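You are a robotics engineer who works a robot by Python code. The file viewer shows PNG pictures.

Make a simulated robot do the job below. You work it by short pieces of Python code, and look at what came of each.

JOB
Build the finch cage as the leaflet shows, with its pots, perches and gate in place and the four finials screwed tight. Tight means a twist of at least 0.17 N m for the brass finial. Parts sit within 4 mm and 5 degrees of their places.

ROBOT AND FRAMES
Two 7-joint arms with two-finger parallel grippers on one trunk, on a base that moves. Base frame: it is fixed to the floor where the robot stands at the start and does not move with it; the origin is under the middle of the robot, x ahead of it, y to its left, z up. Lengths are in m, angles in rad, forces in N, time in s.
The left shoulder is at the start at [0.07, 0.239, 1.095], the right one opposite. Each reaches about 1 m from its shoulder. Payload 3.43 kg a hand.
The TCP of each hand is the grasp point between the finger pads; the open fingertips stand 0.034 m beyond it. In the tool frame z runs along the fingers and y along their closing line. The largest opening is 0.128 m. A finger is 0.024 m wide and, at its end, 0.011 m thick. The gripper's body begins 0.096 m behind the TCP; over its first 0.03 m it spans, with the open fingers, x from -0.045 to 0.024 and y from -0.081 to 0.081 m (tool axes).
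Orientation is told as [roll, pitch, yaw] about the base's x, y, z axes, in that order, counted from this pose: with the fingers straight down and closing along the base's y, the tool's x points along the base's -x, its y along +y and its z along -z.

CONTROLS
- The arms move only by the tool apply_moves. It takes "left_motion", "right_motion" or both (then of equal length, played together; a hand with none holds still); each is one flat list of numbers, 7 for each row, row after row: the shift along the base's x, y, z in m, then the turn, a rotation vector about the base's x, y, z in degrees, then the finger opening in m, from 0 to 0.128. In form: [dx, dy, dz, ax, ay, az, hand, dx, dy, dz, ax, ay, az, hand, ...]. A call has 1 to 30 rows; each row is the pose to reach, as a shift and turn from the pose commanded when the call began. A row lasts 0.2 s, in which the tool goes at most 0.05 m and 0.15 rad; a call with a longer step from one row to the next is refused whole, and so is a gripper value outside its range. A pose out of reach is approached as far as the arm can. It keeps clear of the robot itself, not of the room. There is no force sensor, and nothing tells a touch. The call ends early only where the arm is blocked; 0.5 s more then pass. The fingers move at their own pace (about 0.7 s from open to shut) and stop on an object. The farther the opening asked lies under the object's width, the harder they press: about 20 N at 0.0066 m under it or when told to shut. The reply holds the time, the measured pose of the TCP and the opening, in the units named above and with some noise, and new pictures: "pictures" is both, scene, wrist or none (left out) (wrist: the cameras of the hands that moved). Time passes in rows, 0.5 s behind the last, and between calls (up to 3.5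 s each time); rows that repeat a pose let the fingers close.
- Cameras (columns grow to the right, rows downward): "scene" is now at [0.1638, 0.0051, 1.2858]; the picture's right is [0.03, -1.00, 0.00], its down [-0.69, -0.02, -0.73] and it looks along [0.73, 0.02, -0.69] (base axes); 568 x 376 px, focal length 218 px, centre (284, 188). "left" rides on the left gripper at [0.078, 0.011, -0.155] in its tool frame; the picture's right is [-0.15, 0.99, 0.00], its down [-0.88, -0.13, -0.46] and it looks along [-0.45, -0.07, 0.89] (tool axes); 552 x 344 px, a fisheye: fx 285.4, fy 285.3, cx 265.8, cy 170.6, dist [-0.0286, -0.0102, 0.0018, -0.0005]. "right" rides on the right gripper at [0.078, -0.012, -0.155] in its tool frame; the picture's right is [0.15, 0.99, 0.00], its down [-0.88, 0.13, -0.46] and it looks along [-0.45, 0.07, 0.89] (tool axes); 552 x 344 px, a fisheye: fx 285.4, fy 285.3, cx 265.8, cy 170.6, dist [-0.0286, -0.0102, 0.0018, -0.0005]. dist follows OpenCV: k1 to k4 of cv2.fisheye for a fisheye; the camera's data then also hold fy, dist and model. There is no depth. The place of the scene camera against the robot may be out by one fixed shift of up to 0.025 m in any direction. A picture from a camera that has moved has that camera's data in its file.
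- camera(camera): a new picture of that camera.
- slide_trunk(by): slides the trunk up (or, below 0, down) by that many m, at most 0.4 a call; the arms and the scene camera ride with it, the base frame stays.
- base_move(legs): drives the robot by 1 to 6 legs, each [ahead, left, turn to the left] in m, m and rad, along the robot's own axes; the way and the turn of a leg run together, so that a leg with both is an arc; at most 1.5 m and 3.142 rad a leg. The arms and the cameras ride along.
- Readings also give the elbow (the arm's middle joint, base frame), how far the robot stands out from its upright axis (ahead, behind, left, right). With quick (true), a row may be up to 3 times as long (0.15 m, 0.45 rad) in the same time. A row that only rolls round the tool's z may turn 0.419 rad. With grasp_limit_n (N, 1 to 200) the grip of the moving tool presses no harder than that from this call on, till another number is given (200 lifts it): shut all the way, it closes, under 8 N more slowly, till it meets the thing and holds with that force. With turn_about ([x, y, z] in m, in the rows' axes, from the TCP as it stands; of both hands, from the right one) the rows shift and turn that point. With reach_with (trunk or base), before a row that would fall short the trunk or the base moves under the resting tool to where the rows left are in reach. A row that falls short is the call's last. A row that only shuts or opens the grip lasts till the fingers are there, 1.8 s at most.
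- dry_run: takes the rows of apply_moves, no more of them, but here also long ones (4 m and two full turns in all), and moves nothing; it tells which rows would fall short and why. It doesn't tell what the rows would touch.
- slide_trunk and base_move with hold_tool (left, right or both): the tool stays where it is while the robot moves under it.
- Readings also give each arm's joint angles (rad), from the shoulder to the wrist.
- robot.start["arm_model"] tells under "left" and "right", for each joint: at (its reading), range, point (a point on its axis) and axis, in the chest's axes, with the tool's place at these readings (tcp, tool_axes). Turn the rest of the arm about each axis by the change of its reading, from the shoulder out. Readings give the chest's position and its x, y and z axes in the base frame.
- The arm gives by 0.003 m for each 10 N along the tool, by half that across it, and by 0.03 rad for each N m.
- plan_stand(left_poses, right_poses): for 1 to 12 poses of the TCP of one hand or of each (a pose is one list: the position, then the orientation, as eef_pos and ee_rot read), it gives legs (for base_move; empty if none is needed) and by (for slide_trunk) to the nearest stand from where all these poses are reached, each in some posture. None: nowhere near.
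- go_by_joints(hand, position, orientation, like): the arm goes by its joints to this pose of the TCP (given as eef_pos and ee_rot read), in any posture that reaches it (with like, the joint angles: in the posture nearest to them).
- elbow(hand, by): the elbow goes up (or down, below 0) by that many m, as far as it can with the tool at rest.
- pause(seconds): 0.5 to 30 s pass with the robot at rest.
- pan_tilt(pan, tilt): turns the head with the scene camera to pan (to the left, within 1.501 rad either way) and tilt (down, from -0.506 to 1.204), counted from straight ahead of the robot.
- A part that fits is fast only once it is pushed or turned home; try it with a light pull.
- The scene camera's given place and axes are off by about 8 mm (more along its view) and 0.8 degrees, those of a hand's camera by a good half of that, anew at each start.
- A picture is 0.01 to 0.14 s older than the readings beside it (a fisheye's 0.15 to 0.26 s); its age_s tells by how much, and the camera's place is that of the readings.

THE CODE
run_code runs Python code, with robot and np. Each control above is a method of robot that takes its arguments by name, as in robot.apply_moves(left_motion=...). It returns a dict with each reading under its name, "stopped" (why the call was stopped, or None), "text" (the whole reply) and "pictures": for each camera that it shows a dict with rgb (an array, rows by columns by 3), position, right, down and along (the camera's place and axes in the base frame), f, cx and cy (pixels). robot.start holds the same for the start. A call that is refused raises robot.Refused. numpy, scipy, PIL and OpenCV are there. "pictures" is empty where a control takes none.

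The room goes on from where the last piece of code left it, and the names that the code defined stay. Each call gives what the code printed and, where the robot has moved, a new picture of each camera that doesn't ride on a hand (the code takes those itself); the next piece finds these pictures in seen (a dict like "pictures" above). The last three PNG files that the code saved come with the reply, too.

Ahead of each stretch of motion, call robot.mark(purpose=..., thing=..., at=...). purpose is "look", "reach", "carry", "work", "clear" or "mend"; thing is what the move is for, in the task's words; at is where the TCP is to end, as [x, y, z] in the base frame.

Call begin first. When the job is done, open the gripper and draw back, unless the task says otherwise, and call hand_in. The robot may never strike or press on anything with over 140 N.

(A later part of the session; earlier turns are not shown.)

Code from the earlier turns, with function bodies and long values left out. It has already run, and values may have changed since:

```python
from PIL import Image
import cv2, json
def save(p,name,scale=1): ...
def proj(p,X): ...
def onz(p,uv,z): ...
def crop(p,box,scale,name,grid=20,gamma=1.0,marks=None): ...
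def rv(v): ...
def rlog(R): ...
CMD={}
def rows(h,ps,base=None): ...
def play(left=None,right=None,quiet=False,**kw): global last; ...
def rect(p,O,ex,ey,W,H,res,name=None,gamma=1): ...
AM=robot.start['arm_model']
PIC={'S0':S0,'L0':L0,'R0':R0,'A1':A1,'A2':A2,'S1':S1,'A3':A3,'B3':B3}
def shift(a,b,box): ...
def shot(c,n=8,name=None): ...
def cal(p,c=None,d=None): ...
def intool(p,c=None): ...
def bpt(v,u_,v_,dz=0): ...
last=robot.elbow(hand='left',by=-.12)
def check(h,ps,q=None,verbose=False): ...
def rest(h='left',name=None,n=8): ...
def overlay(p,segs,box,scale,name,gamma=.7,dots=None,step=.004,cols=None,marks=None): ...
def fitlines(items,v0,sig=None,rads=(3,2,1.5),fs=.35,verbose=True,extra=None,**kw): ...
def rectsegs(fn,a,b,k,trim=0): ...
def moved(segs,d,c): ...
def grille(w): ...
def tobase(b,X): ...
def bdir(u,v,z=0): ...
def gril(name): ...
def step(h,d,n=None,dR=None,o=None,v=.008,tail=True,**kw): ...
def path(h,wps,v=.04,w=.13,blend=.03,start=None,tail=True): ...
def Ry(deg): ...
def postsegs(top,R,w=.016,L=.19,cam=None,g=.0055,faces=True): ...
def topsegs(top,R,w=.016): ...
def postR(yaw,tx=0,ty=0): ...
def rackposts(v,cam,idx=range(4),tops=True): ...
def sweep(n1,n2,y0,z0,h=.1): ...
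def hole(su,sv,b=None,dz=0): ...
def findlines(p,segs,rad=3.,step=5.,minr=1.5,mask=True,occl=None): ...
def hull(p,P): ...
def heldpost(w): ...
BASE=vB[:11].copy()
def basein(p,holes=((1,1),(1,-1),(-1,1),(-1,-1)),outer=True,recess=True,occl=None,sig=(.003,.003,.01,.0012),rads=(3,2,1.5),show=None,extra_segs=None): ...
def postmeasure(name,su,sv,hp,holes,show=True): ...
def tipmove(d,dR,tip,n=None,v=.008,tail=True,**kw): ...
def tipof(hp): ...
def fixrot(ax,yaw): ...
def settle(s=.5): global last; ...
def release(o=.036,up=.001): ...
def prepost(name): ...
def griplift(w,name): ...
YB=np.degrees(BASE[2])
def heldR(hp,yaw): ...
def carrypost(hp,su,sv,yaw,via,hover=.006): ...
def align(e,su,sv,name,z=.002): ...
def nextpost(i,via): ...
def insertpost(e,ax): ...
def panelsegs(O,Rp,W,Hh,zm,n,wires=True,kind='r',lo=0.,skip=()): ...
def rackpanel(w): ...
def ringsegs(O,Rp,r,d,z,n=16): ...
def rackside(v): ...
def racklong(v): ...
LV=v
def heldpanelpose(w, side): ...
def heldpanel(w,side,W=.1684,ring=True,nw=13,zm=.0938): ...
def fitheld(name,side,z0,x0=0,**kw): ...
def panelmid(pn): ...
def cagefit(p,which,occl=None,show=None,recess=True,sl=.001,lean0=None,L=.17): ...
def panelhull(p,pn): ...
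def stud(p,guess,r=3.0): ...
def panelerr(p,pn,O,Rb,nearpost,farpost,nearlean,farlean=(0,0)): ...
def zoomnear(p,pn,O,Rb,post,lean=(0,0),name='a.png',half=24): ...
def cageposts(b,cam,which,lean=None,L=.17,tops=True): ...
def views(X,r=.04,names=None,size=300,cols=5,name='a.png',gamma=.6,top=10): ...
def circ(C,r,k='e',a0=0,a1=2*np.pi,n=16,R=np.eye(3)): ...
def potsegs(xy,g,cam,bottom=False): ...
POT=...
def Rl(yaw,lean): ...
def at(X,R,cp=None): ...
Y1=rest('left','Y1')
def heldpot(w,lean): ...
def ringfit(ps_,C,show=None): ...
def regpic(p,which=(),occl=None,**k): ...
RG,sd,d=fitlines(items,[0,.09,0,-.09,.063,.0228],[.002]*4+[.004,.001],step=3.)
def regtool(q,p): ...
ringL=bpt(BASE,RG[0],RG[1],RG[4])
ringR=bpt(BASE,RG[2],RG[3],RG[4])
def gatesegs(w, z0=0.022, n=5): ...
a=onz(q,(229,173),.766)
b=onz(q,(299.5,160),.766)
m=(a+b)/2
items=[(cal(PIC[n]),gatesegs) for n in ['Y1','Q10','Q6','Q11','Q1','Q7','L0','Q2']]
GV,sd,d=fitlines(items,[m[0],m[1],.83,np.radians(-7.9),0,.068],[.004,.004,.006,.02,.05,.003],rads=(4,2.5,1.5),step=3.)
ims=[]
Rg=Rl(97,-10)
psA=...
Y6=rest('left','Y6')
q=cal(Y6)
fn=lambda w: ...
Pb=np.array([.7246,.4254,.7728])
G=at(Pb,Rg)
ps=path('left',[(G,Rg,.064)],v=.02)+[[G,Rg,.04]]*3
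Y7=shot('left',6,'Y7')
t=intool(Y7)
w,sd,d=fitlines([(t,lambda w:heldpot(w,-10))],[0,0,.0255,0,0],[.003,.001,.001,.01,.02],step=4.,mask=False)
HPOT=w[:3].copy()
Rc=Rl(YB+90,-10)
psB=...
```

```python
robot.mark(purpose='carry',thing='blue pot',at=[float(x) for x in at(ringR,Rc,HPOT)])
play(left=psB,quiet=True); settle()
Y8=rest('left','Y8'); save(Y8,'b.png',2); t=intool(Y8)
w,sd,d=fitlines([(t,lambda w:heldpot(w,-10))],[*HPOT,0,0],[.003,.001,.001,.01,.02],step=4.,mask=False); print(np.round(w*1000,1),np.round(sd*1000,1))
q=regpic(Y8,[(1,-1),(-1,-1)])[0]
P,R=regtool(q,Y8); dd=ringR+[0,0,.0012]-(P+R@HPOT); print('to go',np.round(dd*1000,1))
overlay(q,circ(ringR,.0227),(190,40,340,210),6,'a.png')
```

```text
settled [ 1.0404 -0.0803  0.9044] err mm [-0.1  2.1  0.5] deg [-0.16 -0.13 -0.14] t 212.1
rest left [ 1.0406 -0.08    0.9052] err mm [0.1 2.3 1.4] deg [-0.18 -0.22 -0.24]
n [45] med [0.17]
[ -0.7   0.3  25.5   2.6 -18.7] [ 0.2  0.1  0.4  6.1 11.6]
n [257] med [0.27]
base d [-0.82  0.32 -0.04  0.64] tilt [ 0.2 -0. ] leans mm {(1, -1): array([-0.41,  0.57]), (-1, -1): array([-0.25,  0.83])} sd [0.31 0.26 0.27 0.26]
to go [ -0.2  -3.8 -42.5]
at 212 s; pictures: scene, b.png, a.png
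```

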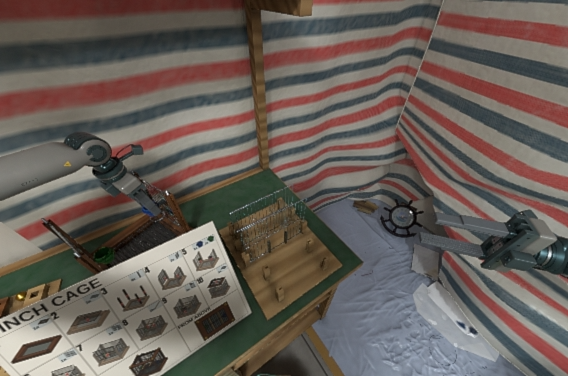

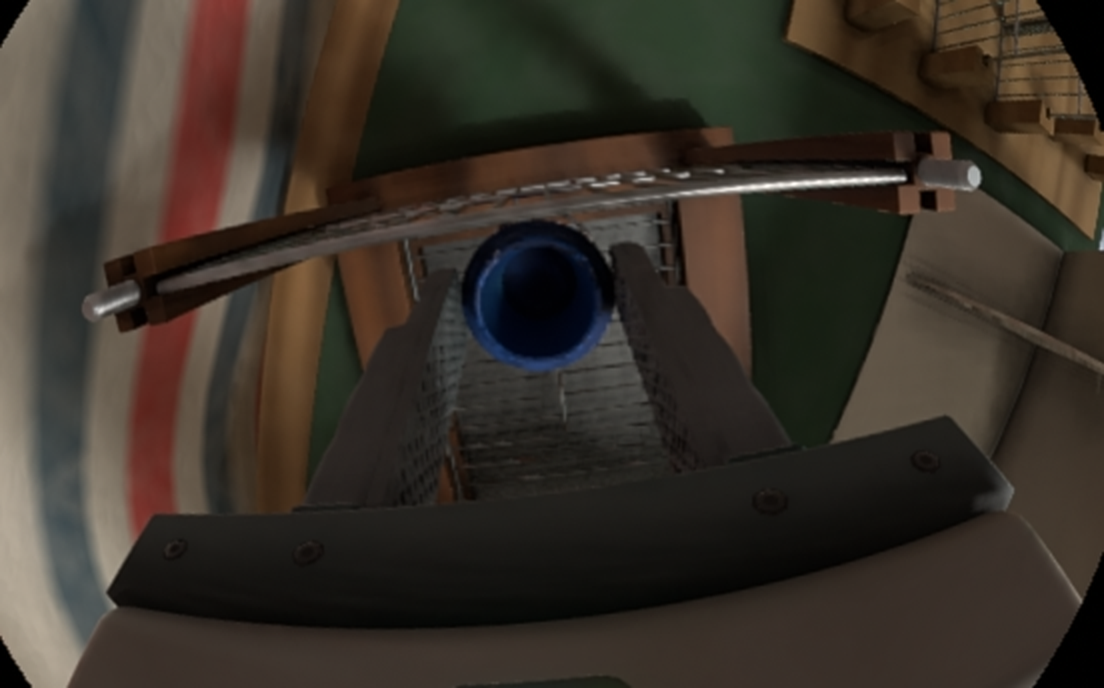

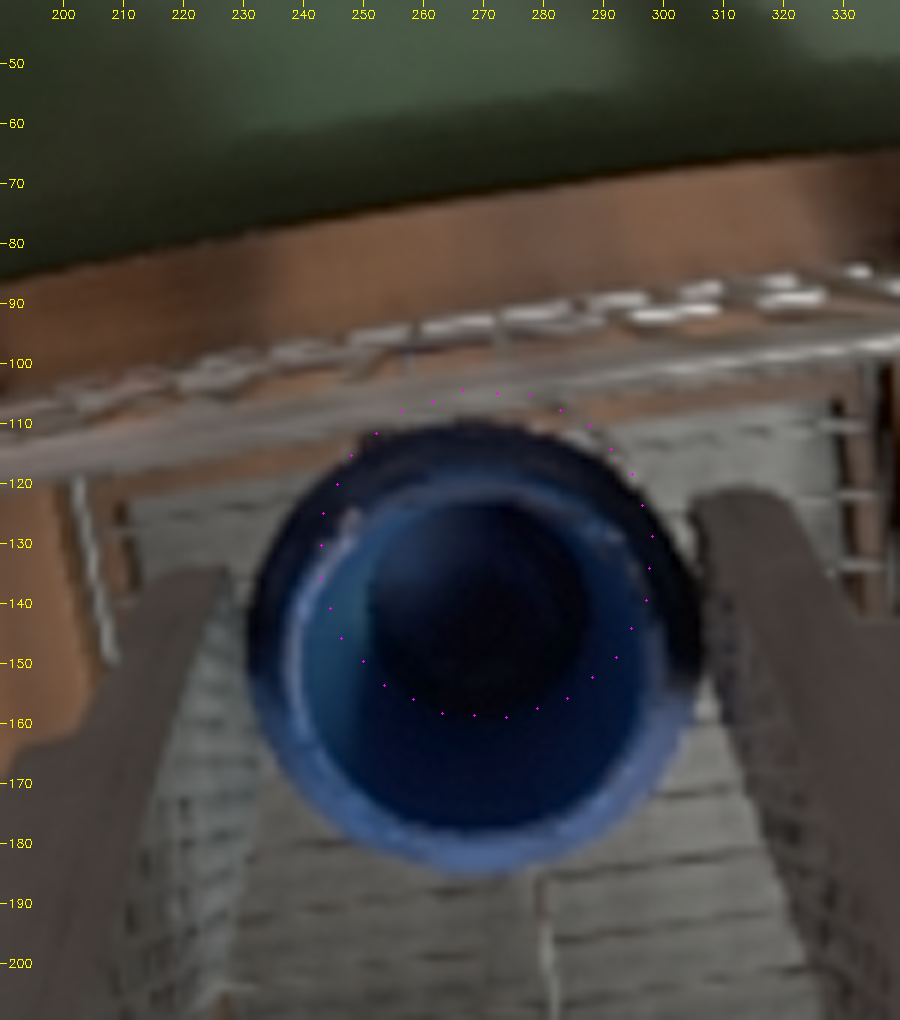

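```python
c=CMD['left']; dd[:2]+=bdir(0,.0003)[:2]
ps=path('left',[(c[0]+[dd[0]*.8,dd[1]*.8,-.016],None),(c[0]+dd+[0,0,-.0015],None)],v=.014,blend=.006)
play(left=ps,quiet=True); settle()
Y9=rest('left','Y9'); t=intool(Y9)
print('shift of the pot in the picture',shift(Y8,Y9,(245,120,295,180)))
q=regpic(Y9,[(1,-1),(-1,-1)])[0]
P,R=regtool(q,Y9); dd=ringR+[0,0,.0012]-(P+R@HPOT); print('to go',np.round(dd*1000,1))
overlay(q,circ(ringR,.0227),(190,40,340,210),6,'a.png')
```

```text
settled [ 1.0407 -0.0854  0.8635] err mm [0.5 0.4 3.7] deg [-0.13 -0.49 -0.2 ] t 214.1
rest left [ 1.0401 -0.0854  0.8625] err mm [-0.1  0.5  2.7] deg [-0.16 -0.52 -0.16]
shift of the pot in the picture [-2.4142 10.7364]
n [331] med [0.36]
base d [-0.84 -0.11  0.11  0.11] tilt [-0.4 -0.4] leans mm {(1, -1): array([0.1 , 1.37]), (-1, -1): array([-0.59,  1.39])} sd [0.32 0.26 0.26 0.25]
to go [ 0.4  1.2 -0.4]
at 214 s; pictures: scene, a.png
```

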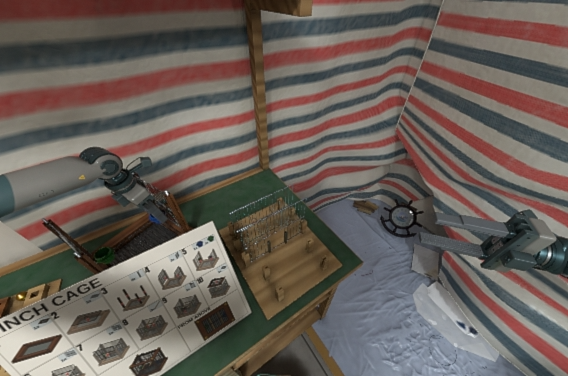

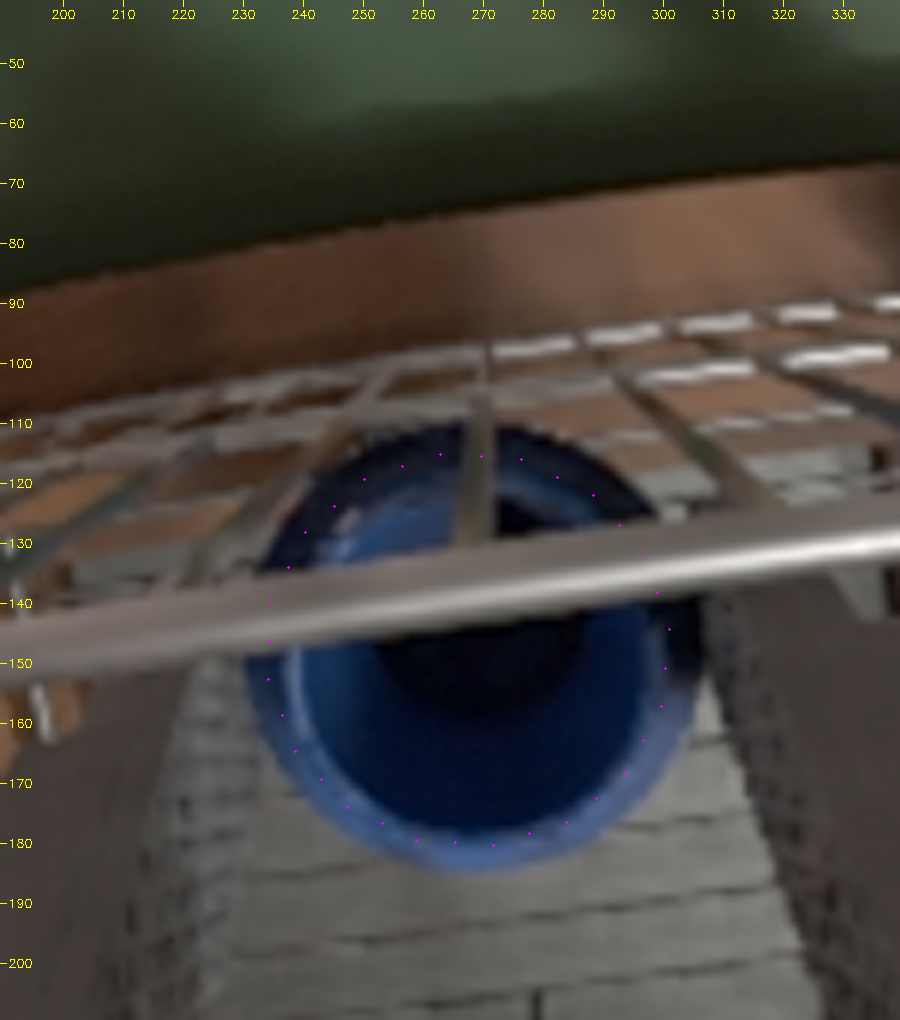

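```python
c=CMD['left']; p=c[0]+[0,0,.002]
robot.mark(purpose='clear',thing='blue pot',at=[float(x) for x in p+bdir(0,.01,.17)])
ps=[[p,c[1],.04],[p,c[1],.068]]+path('left',[(p+bdir(0,.008,.05),None,.068),(p+bdir(0,.008,.17),Rl(YB+85,-2),.05)],start=[p,c[1],.068],v=.036)
check('left',ps); play(left=ps,quiet=True); settle()
Y10=rest('left','Y10'); q=regpic(Y10,[(1,-1),(-1,-1)])[0]
fn=lambda w:potsegs(bpt(BASE,w[0],w[1])[:2],POT[4:]+[0,w[2],0,w[2],0],q['position'])
w,sd,d=fitlines([(q,fn)],[RG[2],RG[3],ringL[2]+.0012-POT[7]],[.003,.003,.001],step=3.); print(np.round(w,4),ringL[2]+.0012-POT[7])
overlay(q,fn(w),(190,40,340,190),6,'a.png'); save(Y10,'b.png',2)
print(views([.79,-.397,.84],.075,top=12,name='c.png',size=380,cols=4))
```

```text
check left: rows 10 shelf gap elbow 0.116 fore 0.104 leaflet gap 0.103 elbow z 1.166..1.230 miss 0.0000 joint margin [1.46 1.42 1.11 0.87 1.14 0.35 2.89] end q [ 1.51  1.08 -1.39  1.59 -1.59  1.66 -0.11] elbow [0.859 0.216 1.23 ]
settled [ 1.0369 -0.0781  1.0346] err mm [-0.1  0.4  2.8] deg [ 0.07 -0.4  -0.12] t 217.2
rest left [ 1.037  -0.0782  1.0344] err mm [0.  0.3 2.5] deg [-0.08 -0.36 -0.04]
n [190] med [0.25]
base d [-0.74 -0.4   0.04  1.04] tilt [-1.3 -0.5] leans mm {(1, -1): array([-0.12,  0.82]), (-1, -1): array([-0.13,  0.79])} sd [0.35 0.33 0.31 0.32]
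n [36] med [0.2]
[-0.0015 -0.0892  0.0643] 0.0641776357114785
['W2', 'A5', 'X2', 'W1', 'A8', 'A9', 'A7', 'A10', 'A4', 'A4b', 'X1', 'W3', 'L8', 'L7', 'L7b', 'A6', 'A1', 'L3', 'L4b', 'L4', 'A11', 'S4', 'S3', 'L1', 'B3', 'S0', 'S2', 'S1']
at 217 s; pictures: scene, a.png, b.png, c.png
```

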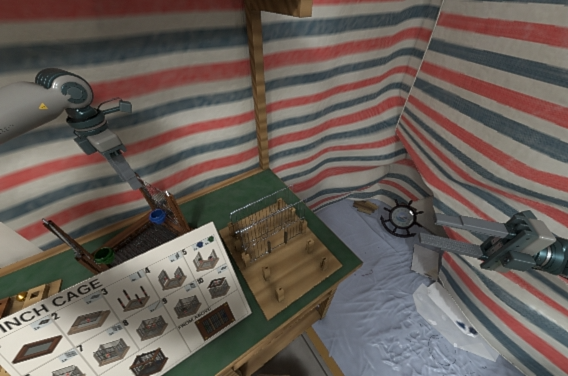

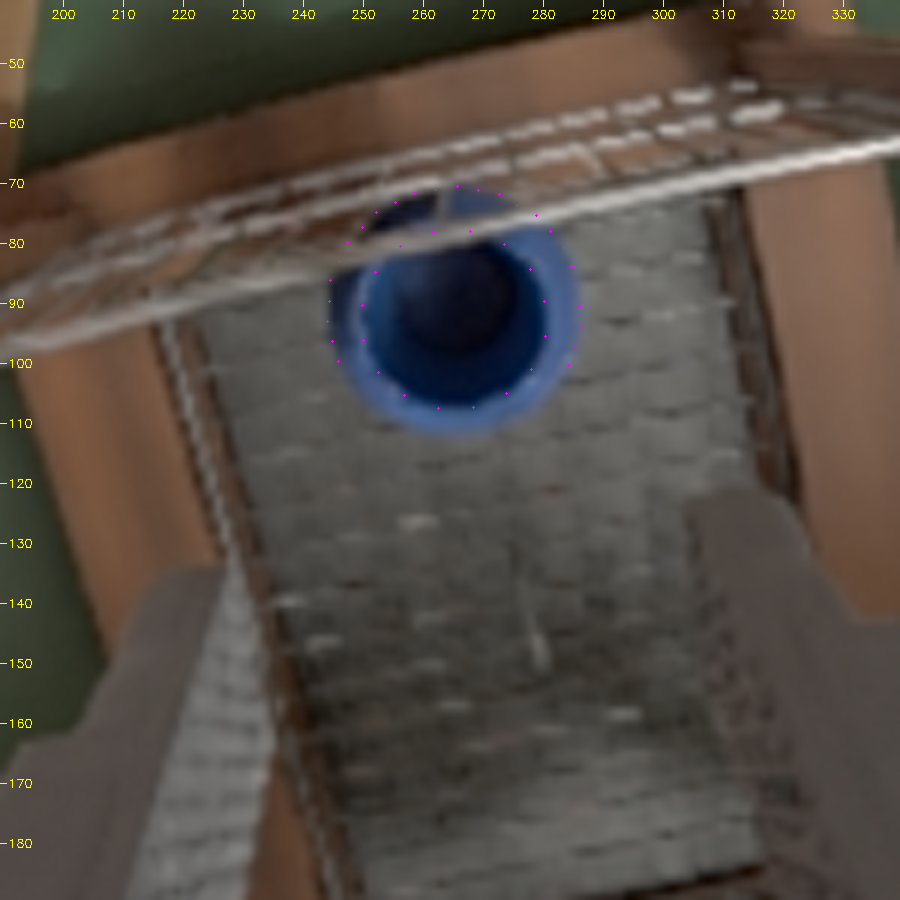

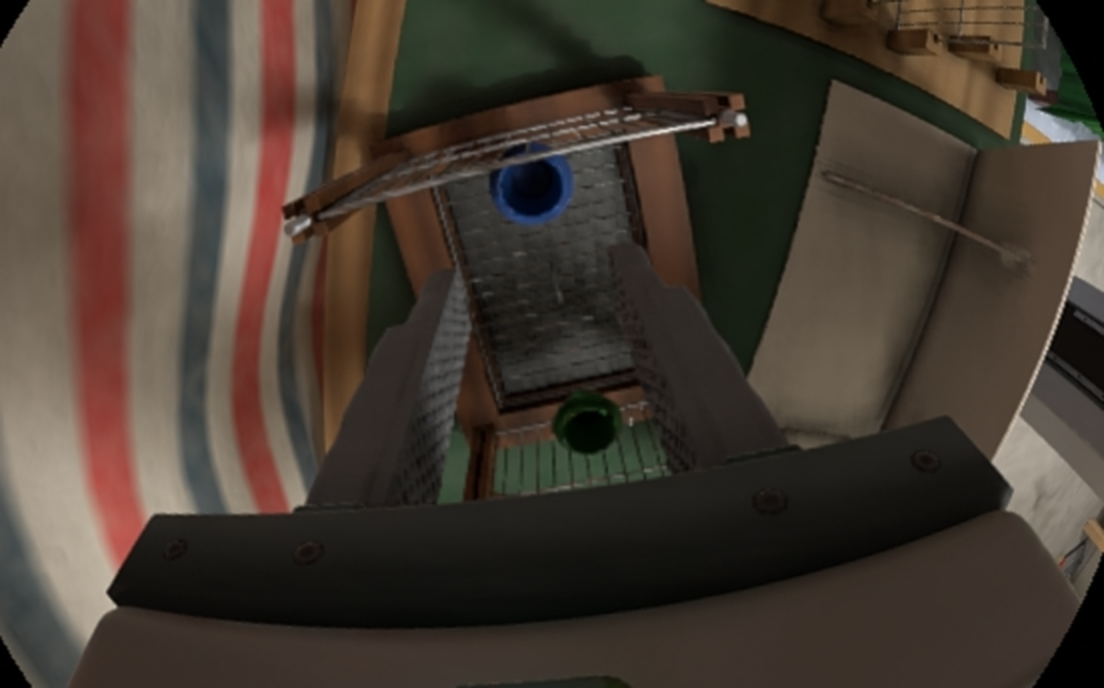

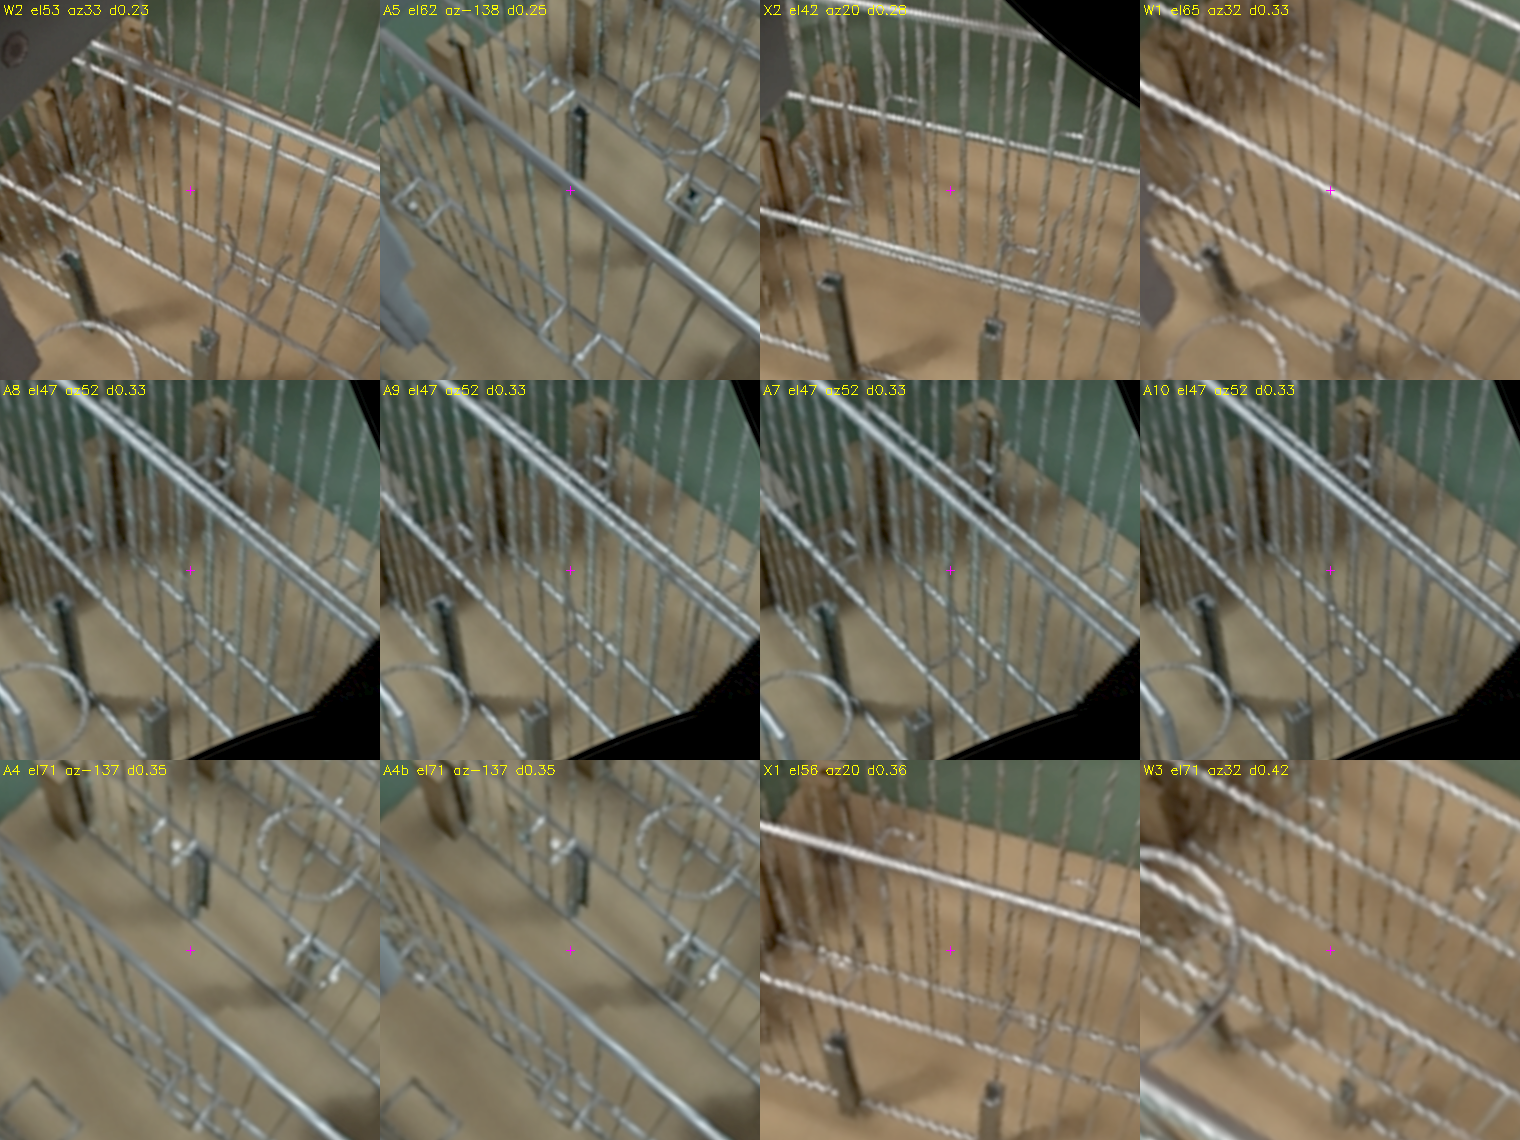

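```python
def prect(nm,k,n,a0=-.07,a1=.07,z0=.04,z1=.135,res=.0002,gamma=.8):
    O,Rp=rackpanel(LV[3+5*k:8+5*k]); q=cal(PIC[nm])
    im=rect(q,O+Rp@[a0,n,z1],Rp[:,0],-Rp[:,2],a1-a0,z1-z0,res,None,gamma).copy()
    for a in np.arange(np.ceil(a0*100),a1*100): X=int((a/100-a0)/res); cv2.line(im,(X,0),(X,8),(255,255,0),1); cv2.putText(im,str(int(a*10)),(X-10,20),0,.4,(255,255,0),1)
    for z in np.arange(np.ceil(z0*100),z1*100): Y=int((z1-z/100)/res); cv2.line(im,(0,Y),(8,Y),(255,255,0),1); cv2.putText(im,str(int(z*10)),(10,Y+4),0,.4,(255,255,0),1)
    cv2.putText(im,f'{nm} k{k} n{n}',(300,40),0,.6,(0,255,255),1); return im
print(rackpanel(LV[3:8]))
Image.fromarray(np.vstack([np.hstack([prect(n,0,0),prect(n,0,.013)]) for n in ('W2','X2','A5')])).save('a.png')
```

```text
(array([ 0.755 , -0.3969,  0.7494]), array([[ 0.0016,  0.9998, -0.0179],
       [-1.    ,  0.0016, -0.    ],
       [ 0.    ,  0.0179,  0.9998]]))
at 217 s; pictures: a.png
```

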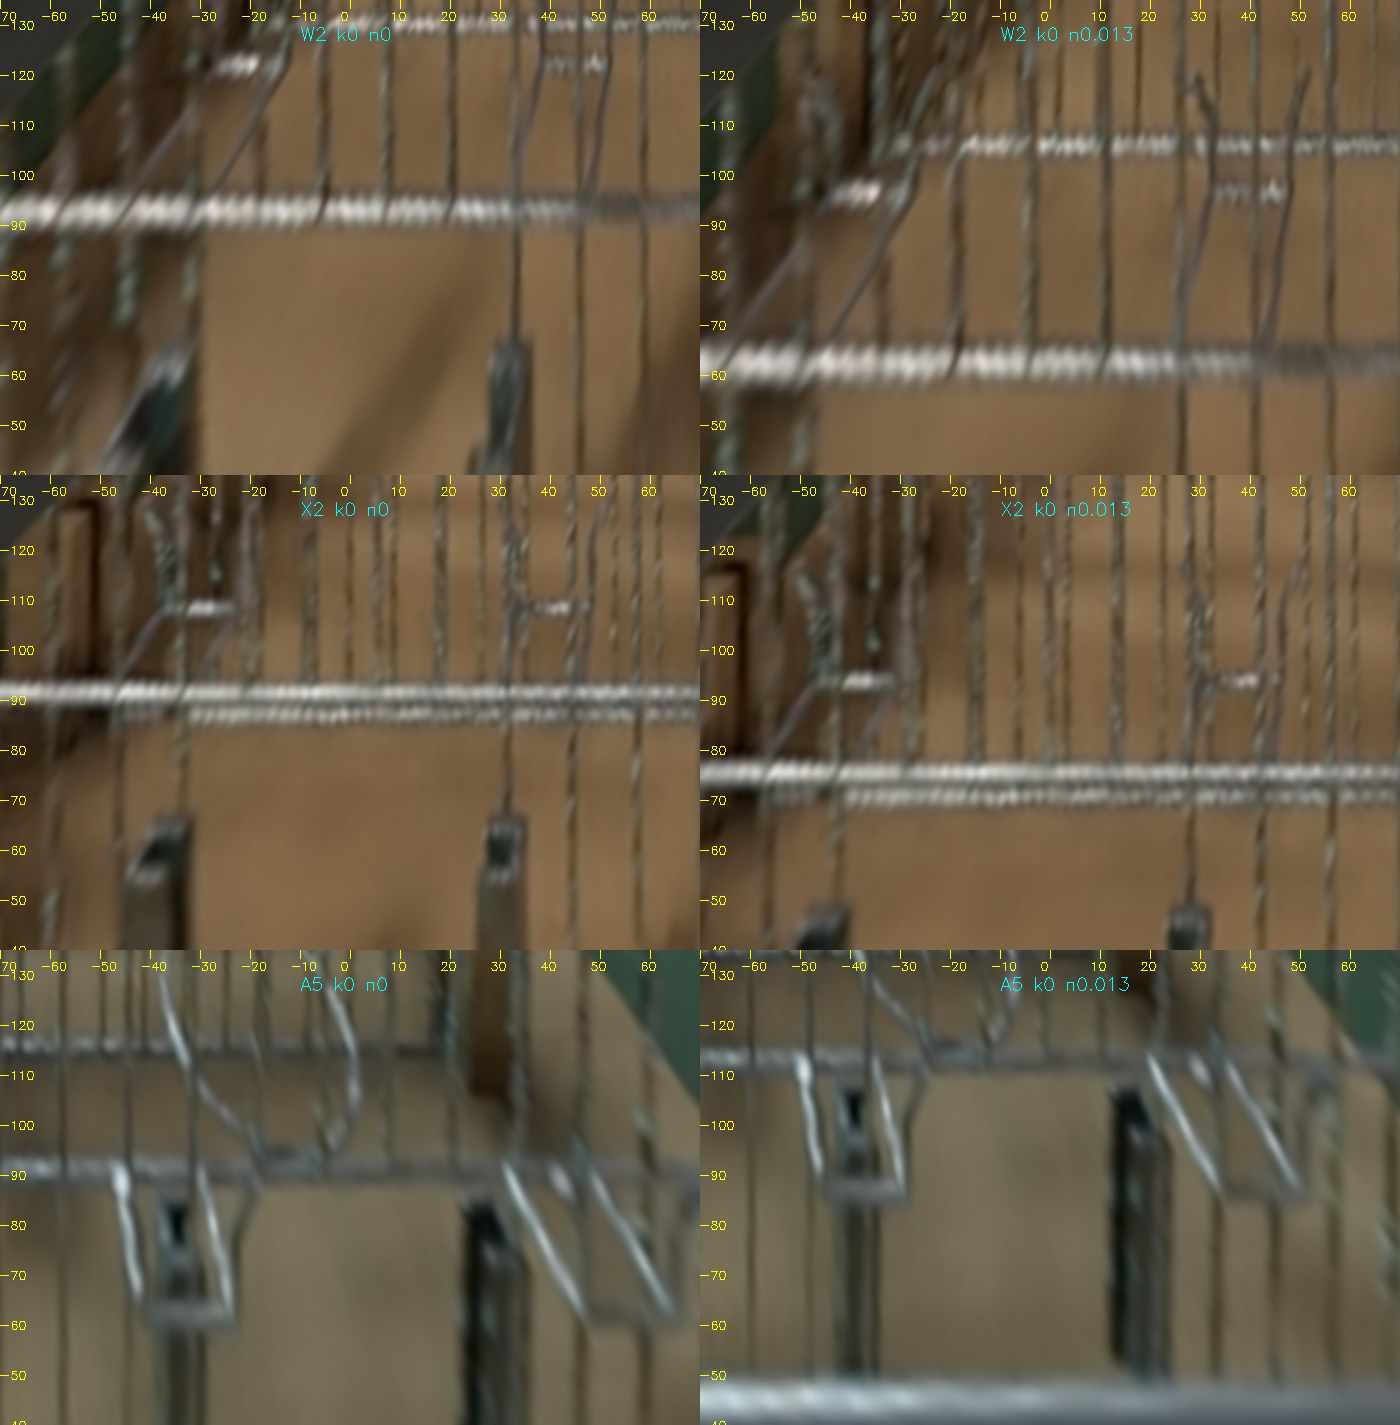

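```python
def ywps(pts):
    """waypoints (pos,yaw,open) with turns of any size"""
    out=[]; y0=pts[0][1]; p0=np.array(pts[0][0],float)
    for p,y,*o in pts[1:]:
        p=np.array(p,float); n=max(1,int(np.ceil(abs(y-y0)/120)))
        for k in range(1,n+1): out.append((p0+(p-p0)*k/n,Ry(y0+(y-y0)*k/n),o[0] if o else None))
        p0,y0=p,y
    return out
Mb=bpt(BASE,.09,0)
for yp,yq in ((90,YB+270),(-90,YB+90)):
    a=path('left',ywps([(CMD['left'][0],108.7),((.93,-.27,1.04),(108.7+yp)/2,.03),((.826,-.397,1.0),yp,.024),((.826,-.397,.87),yp,.02)]),v=.042,w=.14,blend=.03)
    oa=check('left',a)
    b=path('left',ywps([((.826,-.397,.87),yp),((.826,-.397,1.085),yp),((.97,-.33,1.11),yp+130),((1.03,-.12,1.112),yq),(np.r_[Mb[:2],1.112],yq),(np.r_[Mb[:2],.897],yq)]),start=[np.array([.826,-.397,.87]),Ry(yp),0],v=.04,w=.13,blend=.03)
    ob=check('left',b,q=oa[-1][0]); print('q7 range',min(x[0][6] for x in oa+ob),max(x[0][6] for x in oa+ob))
print(AM['left']['range'])
```

```text
check left: rows 16 shelf gap elbow 0.113 fore 0.097 leaflet gap 0.084 elbow z 1.141..1.232 miss 0.0000 joint margin [1.44 0.8  1.03 0.84 1.06 0.3  2.76] end q [ 1.32  0.4  -1.54  1.55 -1.8   1.5   0.21] elbow [ 0.862 -0.064  1.141]
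check left: rows 45 shelf gap elbow -0.022 fore -0.064 leaflet gap 0.095 elbow z 1.152..1.459 miss 0.0000 joint margin [ 0.58  0.8  -0.06  0.9   1.09  0.2   0.05] end q [ 1.99  0.99 -2.61  1.38 -1.15  0.98  2.74] elbow [0.858 0.202 1.314]
q7 range -0.07884897567043077 2.9471763424156863
check left: rows 31 shelf gap elbow 0.111 fore 0.096 leaflet gap 0.087 elbow z 1.145..1.234 miss 0.0000 joint margin [1.43 0.8  1.   0.85 1.08 0.3  0.07] end q [ 1.34  0.4  -1.56  1.55 -1.79  1.49 -2.93] elbow [ 0.863 -0.064  1.145]
check left: rows 45 shelf gap elbow 0.062 fore 0.023 leaflet gap 0.099 elbow z 1.157..1.283 miss 0.0000 joint margin [1.27 0.81 1.   0.9  1.1  0.2  0.08] end q [ 1.37  1.16 -1.56  1.38 -1.61  1.38 -0.32] elbow [0.842 0.252 1.201]
q7 range -2.92816399711595 -0.0048208798471159825
[[-1.15192, 2.96706], [-0.40143, 2.56563], [-2.56563, 2.56563], [0.03491, 2.51327], [-2.86234, 2.86234], [-2.00713, 2.00713], [-3.00197, 3.00197]]
at 217 s; pictures: none, as the robot has not moved
```

```python
robot.mark(purpose='reach',thing='back panel',at=[0.8255,-0.3865,0.87])
ps=path('left',ywps([(CMD['left'][0],108.7),((.96,-.23,1.04),15,.03),((.84,-.375,1.02),-78,.024),((.826,-.3865,.985),-90,.024)]),v=.042,w=.14,blend=.03)
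o=check('left',ps); print(np.round([x[0][6] for x in o],2))
ps2=path('left',[((.826,-.3865,.87),None,.02)],start=ps[-1],v=.04)
print(len(ps),len(ps2))
r_=robot.dry_run(left_motion=rows('left',(ps[::2]+[ps[-1]]+ps2)[:30])); print(r_['text'])
```

```text
check left: rows 28 shelf gap elbow 0.111 fore 0.096 leaflet gap 0.142 elbow z 1.207..1.234 miss 0.0000 joint margin [1.43 0.84 1.09 0.84 1.22 0.3  0.11] end q [ 1.48  0.44 -1.48  1.64 -1.65  1.63 -2.89] elbow [ 0.875 -0.054  1.207]
[-0.17 -0.28 -0.38 -0.49 -0.6  -0.71 -0.82 -0.93 -1.04 -1.15 -1.26 -1.37 -1.48 -1.58 -1.69 -1.79 -1.9  -2.01 -2.12 -2.23 -2.34 -2.45 -2.57 -2.68 -2.8  -2.86
 -2.89 -2.89]
28 6
left hand would fall short: row 13, 14, 15, 16, 17, 18, 19, 20, 21 (row 13: joint 3, 7 at its end (1 is at the shoulder); short by 0.002 m and 0.14 rad; another posture of the arm reaches the last pose; with reach_with the robot looks for a place from which the rows are in reach)
at 217 s; pictures: scene
```

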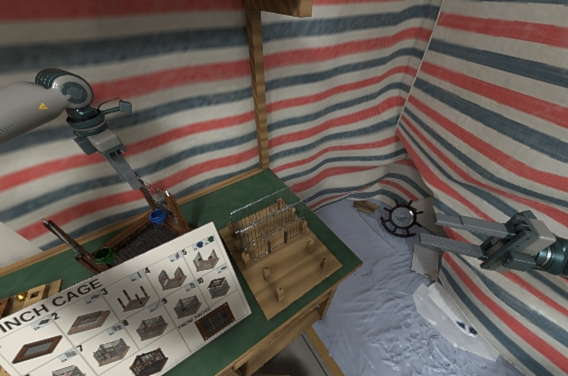

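```python
def rows(h,ps):
    c=CMD[h]; out=[]; prev=np.zeros(3)
    for p,R,o in ps:
        r=rlog(R@c[1].T); a=np.linalg.norm(r)
        if a>1e-6:
            cand=[r/a*(a+2*np.pi*k) for k in (-2,-1,0,1)]; r=min(cand,key=lambda x:np.linalg.norm(x-prev))
        prev=r; out+=[*map(float,p-c[0]),*map(float,np.degrees(r)),float(np.clip(o,0,.128))]
    return out
rr=rows('left',(ps[::2]+[ps[-1]]+ps2)[:30]); print(np.round(np.array(rr).reshape(-1,7),3)[9:])
r_=robot.dry_run(left_motion=rr); print(r_['text'])
```

```text
[[  -0.144   -0.232   -0.003    1.561   -2.154 -145.559    0.027]
 [  -0.164   -0.257   -0.006    1.343   -2.517 -161.253    0.026]
 [  -0.184   -0.281   -0.01     1.068   -2.899 -176.947    0.025]
 [  -0.204   -0.302   -0.029    0.725   -3.305 -192.639    0.024]
 [  -0.211   -0.308   -0.046    0.576   -3.464 -198.523    0.024]
 [  -0.211   -0.308   -0.047    0.571   -3.468 -198.68     0.024]
 [  -0.211   -0.308   -0.066    0.571   -3.468 -198.68     0.023]
 [  -0.211   -0.308   -0.1      0.571   -3.468 -198.68     0.022]
 [  -0.211   -0.308   -0.135    0.571   -3.468 -198.68     0.021]
 [  -0.211   -0.308   -0.154    0.571   -3.468 -198.68     0.02 ]
 [  -0.211   -0.308   -0.161    0.571   -3.468 -198.68     0.02 ]
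 [  -0.211   -0.308   -0.162    0.571   -3.468 -198.68     0.02 ]]
every row is in reach
at 217 s; pictures: scene
```

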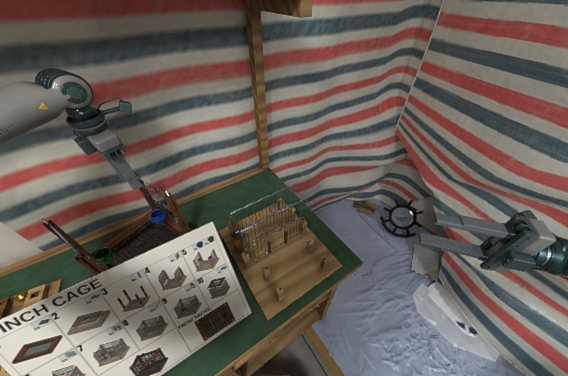

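```python
play(left=ps); settle()
Z1=rest('left','Z1'); q=cal(Z1)
def cradlesegs(O,Rp,s,zm=.0914,n=.015,a=.039,hw=.008,parts='all',k='r'):
    f=lambda aa,nn,z:O+Rp@[s*a+aa,nn,zm+z]
    S=[(f(-hw,.003,0),f(-hw,n,0),k),(f(hw,.003,0),f(hw,n,0),k),(f(-hw,n,0),f(hw,n,0),k)]
    return S
def fn(w):
    O,Rp=rackpanel(w); return panelsegs(O,Rp,LV[0],LV[1],LV[2],17,lo=.07,wires=False)+cradlesegs(O,Rp,1)+cradlesegs(O,Rp,-1)
w,sd,d=fitlines([(q,fn)],LV[8:13],[.002,.002,.0005,.005,.01],mask=True,step=3.)
print(np.round(w,4),np.round(sd,4))
overlay(q,fn(w),(200,0,340,260),4,'a.png',dots=d[0])
save(Z1,'b.png',2)
```

```text
left pos [ 0.8271 -0.3861  0.9855] rpy [-0.002  0.007 -1.574] open 0.0252 | err mm [1.1 0.4 0.5] deg [ 0.4  0.1 -0.2]
   q [1.496, 0.445, -1.492, 1.648, -1.63, 1.625, -2.892] elbow [0.8758, -0.05, 1.2119]
right pos [ 0.4301 -0.618   1.0467] rpy [-1.571 -0.003  2.267] open 0.0593 | err mm [ 0.1  2.  -3.3] deg [ 0.1  0.1 -0.1]
   q [0.291, 1.552, -0.826, 1.991, 0.143, 0.923, -0.609] elbow [-0.0421, -0.6975, 1.2121]
t 223.8 chest [0.2677, -0.1003, 1.2359] base [0.2664, -0.0969, -0.623] stopped None
settled [ 0.8272 -0.386   0.9855] err mm [1.2 0.5 0.5] deg [ 0.4   0.11 -0.18] t 224.3
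rest left [ 0.8279 -0.3862  0.9869] err mm [1.9 0.3 1.9] deg [ 0.33  0.26 -0.01]
n [216] med [0.16]
[ 0.8205 -0.3962  0.7498  0.0038  0.0414] [0.0001 0.0002 0.0005 0.0005 0.0005]
at 224 s; pictures: scene, a.png, b.png
```

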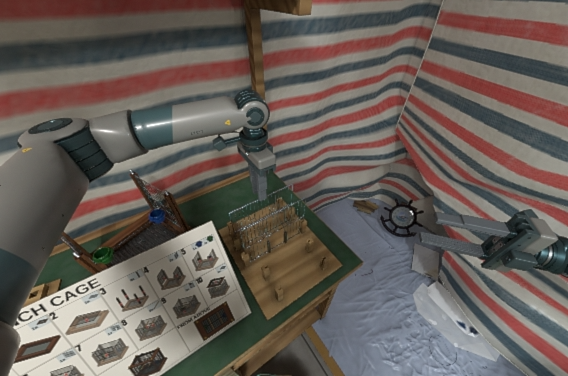

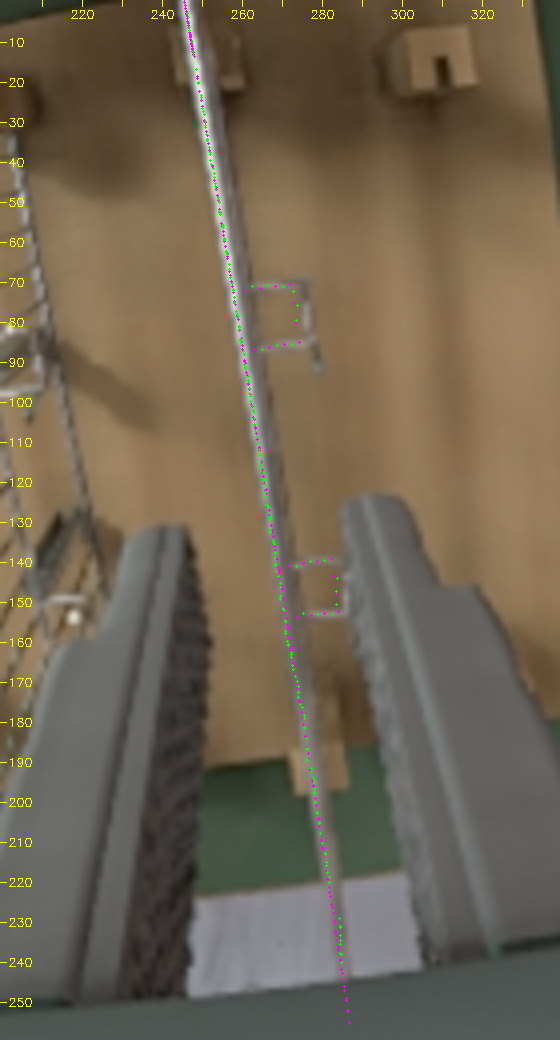

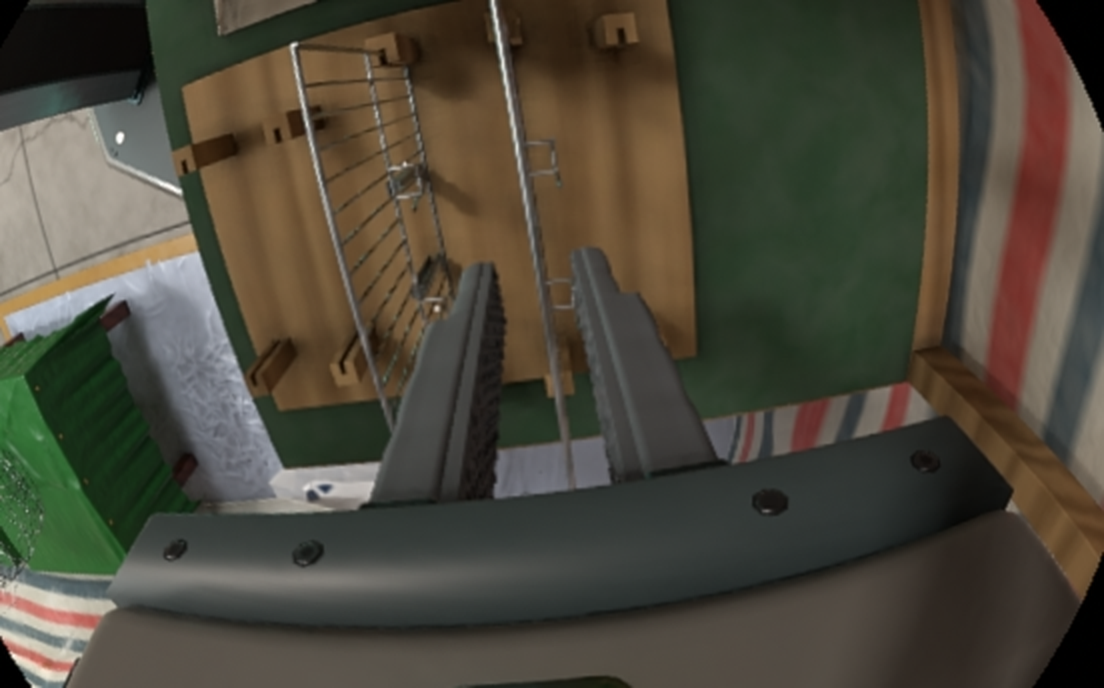

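```python
G=np.array([.8262,-.3868,.87]); Rg=rv(np.radians([-.2,-.1,.1]))@Ry(-90)
ps=path('left',[(G,Rg,.018)],v=.035)+[[G,Rg,0.]]*3
check('left',ps); play(left=ps,quiet=True); settle()
Z2=rest('left','Z2'); print(last['left_opening'],last['left_joint angles'])
save(Z2,'b.png',2); crop(Z2,(200,0,320,180),7,'a.png',grid=10,gamma=.7)
```

```text
check left: rows 9 shelf gap elbow 0.146 fore 0.149 leaflet gap 0.087 elbow z 1.147..1.199 miss 0.0000 joint margin [1.5  0.83 1.   0.87 1.08 0.41 0.09] end q [ 1.34  0.43 -1.57  1.59 -1.78  1.48 -2.92] elbow [ 0.866 -0.054  1.147]
settled [ 0.8274 -0.3857  0.8722] err mm [1.2 1.1 2.2] deg [ 0.14  0.39 -0.11] t 227.2
rest left [ 0.8259 -0.3862  0.8722] err mm [-0.3  0.6  2.2] deg [ 0.2   0.41 -0.17]
0.0029 [1.346, 0.435, -1.567, 1.599, -1.775, 1.482, -2.918]
at 227 s; pictures: scene, b.png, a.png
```

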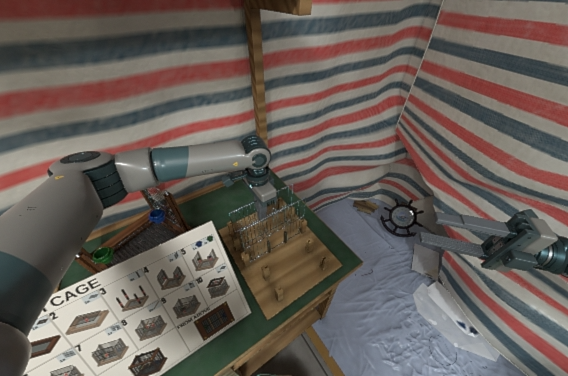

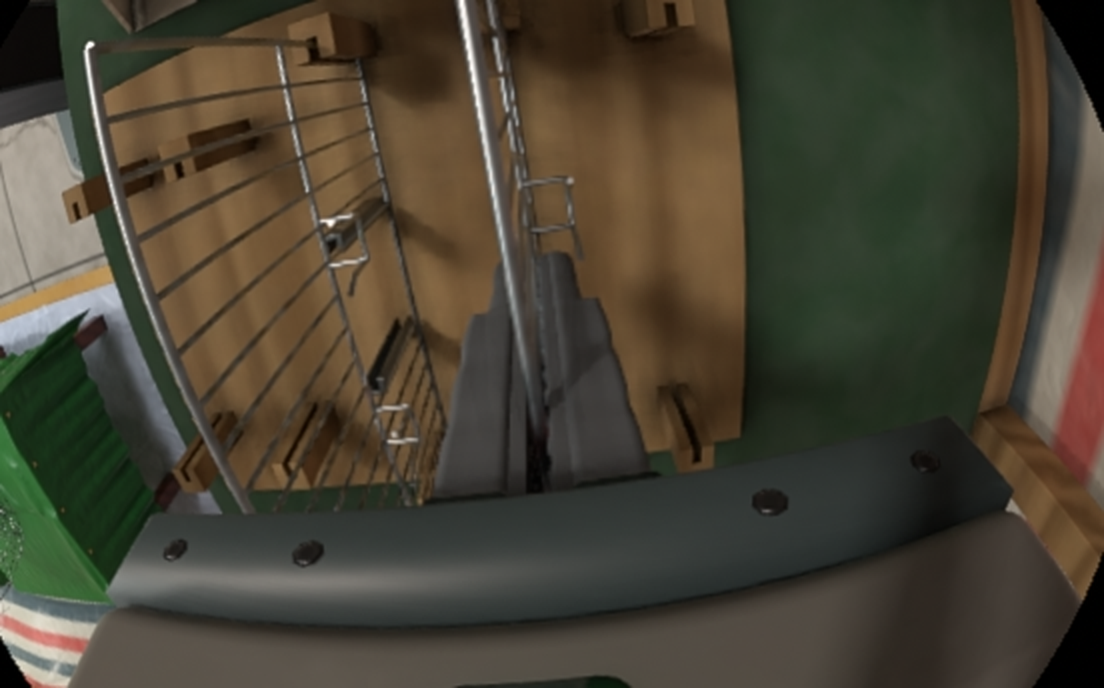

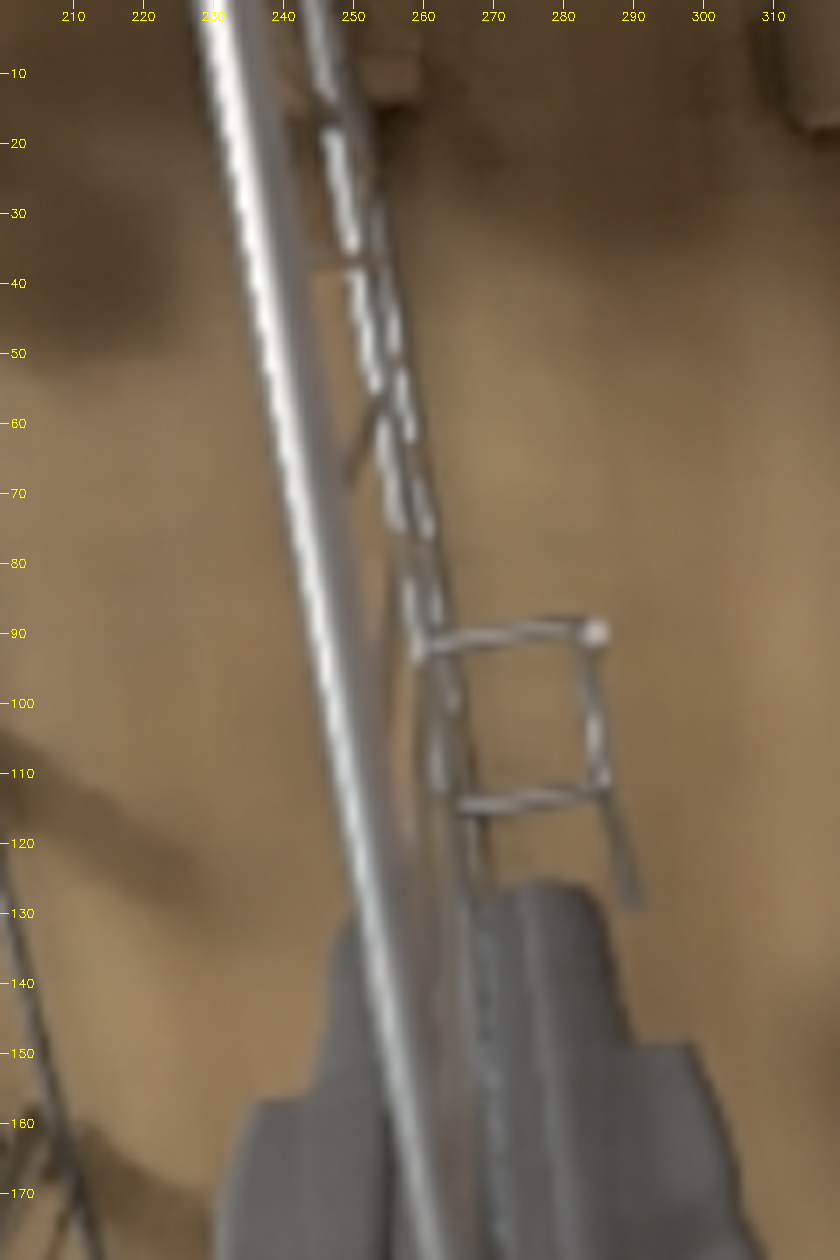

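```python
PN={'near':np.array([.11375-.010,.0003,.1225]),'W':.2275}
c=CMD['left']; Rp_=Ry(YB+90); M=bpt(BASE,.09,0); T=M-Rp_@panelmid(PN); T[2]=1.112
H=T+bdir(-.036,0)
robot.mark(purpose='carry',thing='back panel',at=[float(T[0]),float(T[1]),.897])
wps=[(c[0]+[0,0,.09],c[1]),(c[0]+[0.002,0,.222],c[1])]+ywps([(c[0]+[0.002,0,.222],-90),((.95,-.36,1.105),-10),((1.03,-.2,1.112),70),(H,YB+90)])
ps=path('left',wps,v=.04,w=.135,blend=.025)
o=check('left',ps)
for p_,R_,_ in ps:
    a=p_+R_@PN['near']; b=p_+R_@(PN['near']-[PN['W'],0,0]); print(np.round(a,3),np.round(b,3))
```

```text
check left: rows 35 shelf gap elbow 0.063 fore 0.023 leaflet gap 0.100 elbow z 1.158..1.282 miss 0.0000 joint margin [1.25 0.84 1.01 0.87 1.11 0.2  0.09] end q [ 1.72  1.17 -1.47  1.48 -1.53  1.81 -0.21] elbow [0.841 0.25  1.27 ]
[ 0.827 -0.283  0.769] [ 0.827 -0.511  0.77 ]
[ 0.827 -0.283  0.808] [ 0.827 -0.511  0.809]
[ 0.827 -0.283  0.848] [ 0.827 -0.511  0.849]
[ 0.827 -0.283  0.887] [ 0.828 -0.511  0.888]
[ 0.828 -0.283  0.927] [ 0.828 -0.511  0.927]
[ 0.83  -0.283  0.961] [ 0.83  -0.511  0.961]
[ 0.827 -0.282  0.97 ] [ 0.855 -0.508  0.971]
[ 0.825 -0.282  0.972] [ 0.883 -0.502  0.972]
[ 0.823 -0.284  0.973] [ 0.91  -0.494  0.973]
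[ 0.822 -0.287  0.974] [ 0.936 -0.484  0.975]
[ 0.822 -0.292  0.975] [ 0.961 -0.472  0.976]
[ 0.824 -0.299  0.977] [ 0.985 -0.459  0.977]
[ 0.826 -0.306  0.978] [ 1.008 -0.444  0.978]
[ 0.83  -0.315  0.979] [ 1.028 -0.427  0.979]
[ 0.836 -0.325  0.981] [ 1.047 -0.41   0.981]
[ 0.843 -0.336  0.982] [ 1.064 -0.391  0.982]
[ 0.85  -0.341  0.983] [ 1.076 -0.367  0.983]
[ 0.857 -0.34   0.983] [ 1.085 -0.335  0.983]
[ 0.866 -0.338  0.984] [ 1.091 -0.304  0.984]
[ 0.877 -0.336  0.985] [ 1.095 -0.272  0.985]
[ 0.889 -0.334  0.985] [ 1.097 -0.242  0.985]
[ 0.903 -0.331  0.986] [ 1.097 -0.212  0.986]
[ 0.919 -0.327  0.987] [ 1.095 -0.183  0.987]
[ 0.936 -0.322  0.987] [ 1.091 -0.156  0.987]
[ 0.954 -0.315  0.988] [ 1.086 -0.13   0.988]
[ 0.973 -0.307  0.989] [ 1.08  -0.106  0.989]
[ 0.993 -0.295  0.989] [ 1.072 -0.081  0.989]
[ 1.012 -0.267  0.99 ] [ 1.062 -0.045  0.99 ]
[ 1.031 -0.233  0.99 ] [ 1.051 -0.006  0.99 ]
[ 1.051 -0.197  0.99 ] [1.04 0.03 0.99]
[ 1.07 -0.16  0.99] [1.03  0.064 0.99 ]
[ 1.089 -0.121  0.99 ] [1.019 0.096 0.99 ]
[ 1.099 -0.099  0.99 ] [1.014 0.112 0.99 ]
[ 1.103 -0.09   0.99 ] [1.012 0.118 0.99 ]
[ 1.103 -0.09   0.99 ] [1.012 0.119 0.99 ]
at 227 s; pictures: none, as the robot has not moved
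```

```python
play(left=ps); settle()
Z3=rest('left','Z3'); save(Z3,'b.png',2); crop(Z3,(195,0,315,130),8,'a.png',grid=10,gamma=.7)
```

```text
left pos [1.0616 0.0061 1.1117] rpy [-0.004  0.003  1.982] open 0.0029 | err mm [ 0.   0.5 -0.3] deg [-0.1 -0.3 -0.2]
   q [1.709, 1.171, -1.45, 1.496, -1.539, 1.813, -0.206] elbow [0.8424, 0.2562, 1.2664]
right pos [ 0.4312 -0.6187  1.0478] rpy [-1.569 -0.003  2.267] open 0.0593 | err mm [ 1.2  1.3 -2.2] deg [ 0.1  0.2 -0.1]
   q [0.291, 1.55, -0.826, 1.988, 0.141, 0.925, -0.607] elbow [-0.0423, -0.6952, 1.2088]
t 235.8 chest [0.2692, -0.0992, 1.2349] base [0.2664, -0.0969, -0.623] stopped None
settled [1.0629 0.0041 1.112 ] err mm [ 1.3 -1.5  0. ] deg [-0.07 -0.28 -0.15] t 236.3
rest left [1.0618 0.0043 1.1131] err mm [ 0.2 -1.3  1.1] deg [-0.04 -0.26 -0.18]
at 236 s; pictures: scene, b.png, a.png
```

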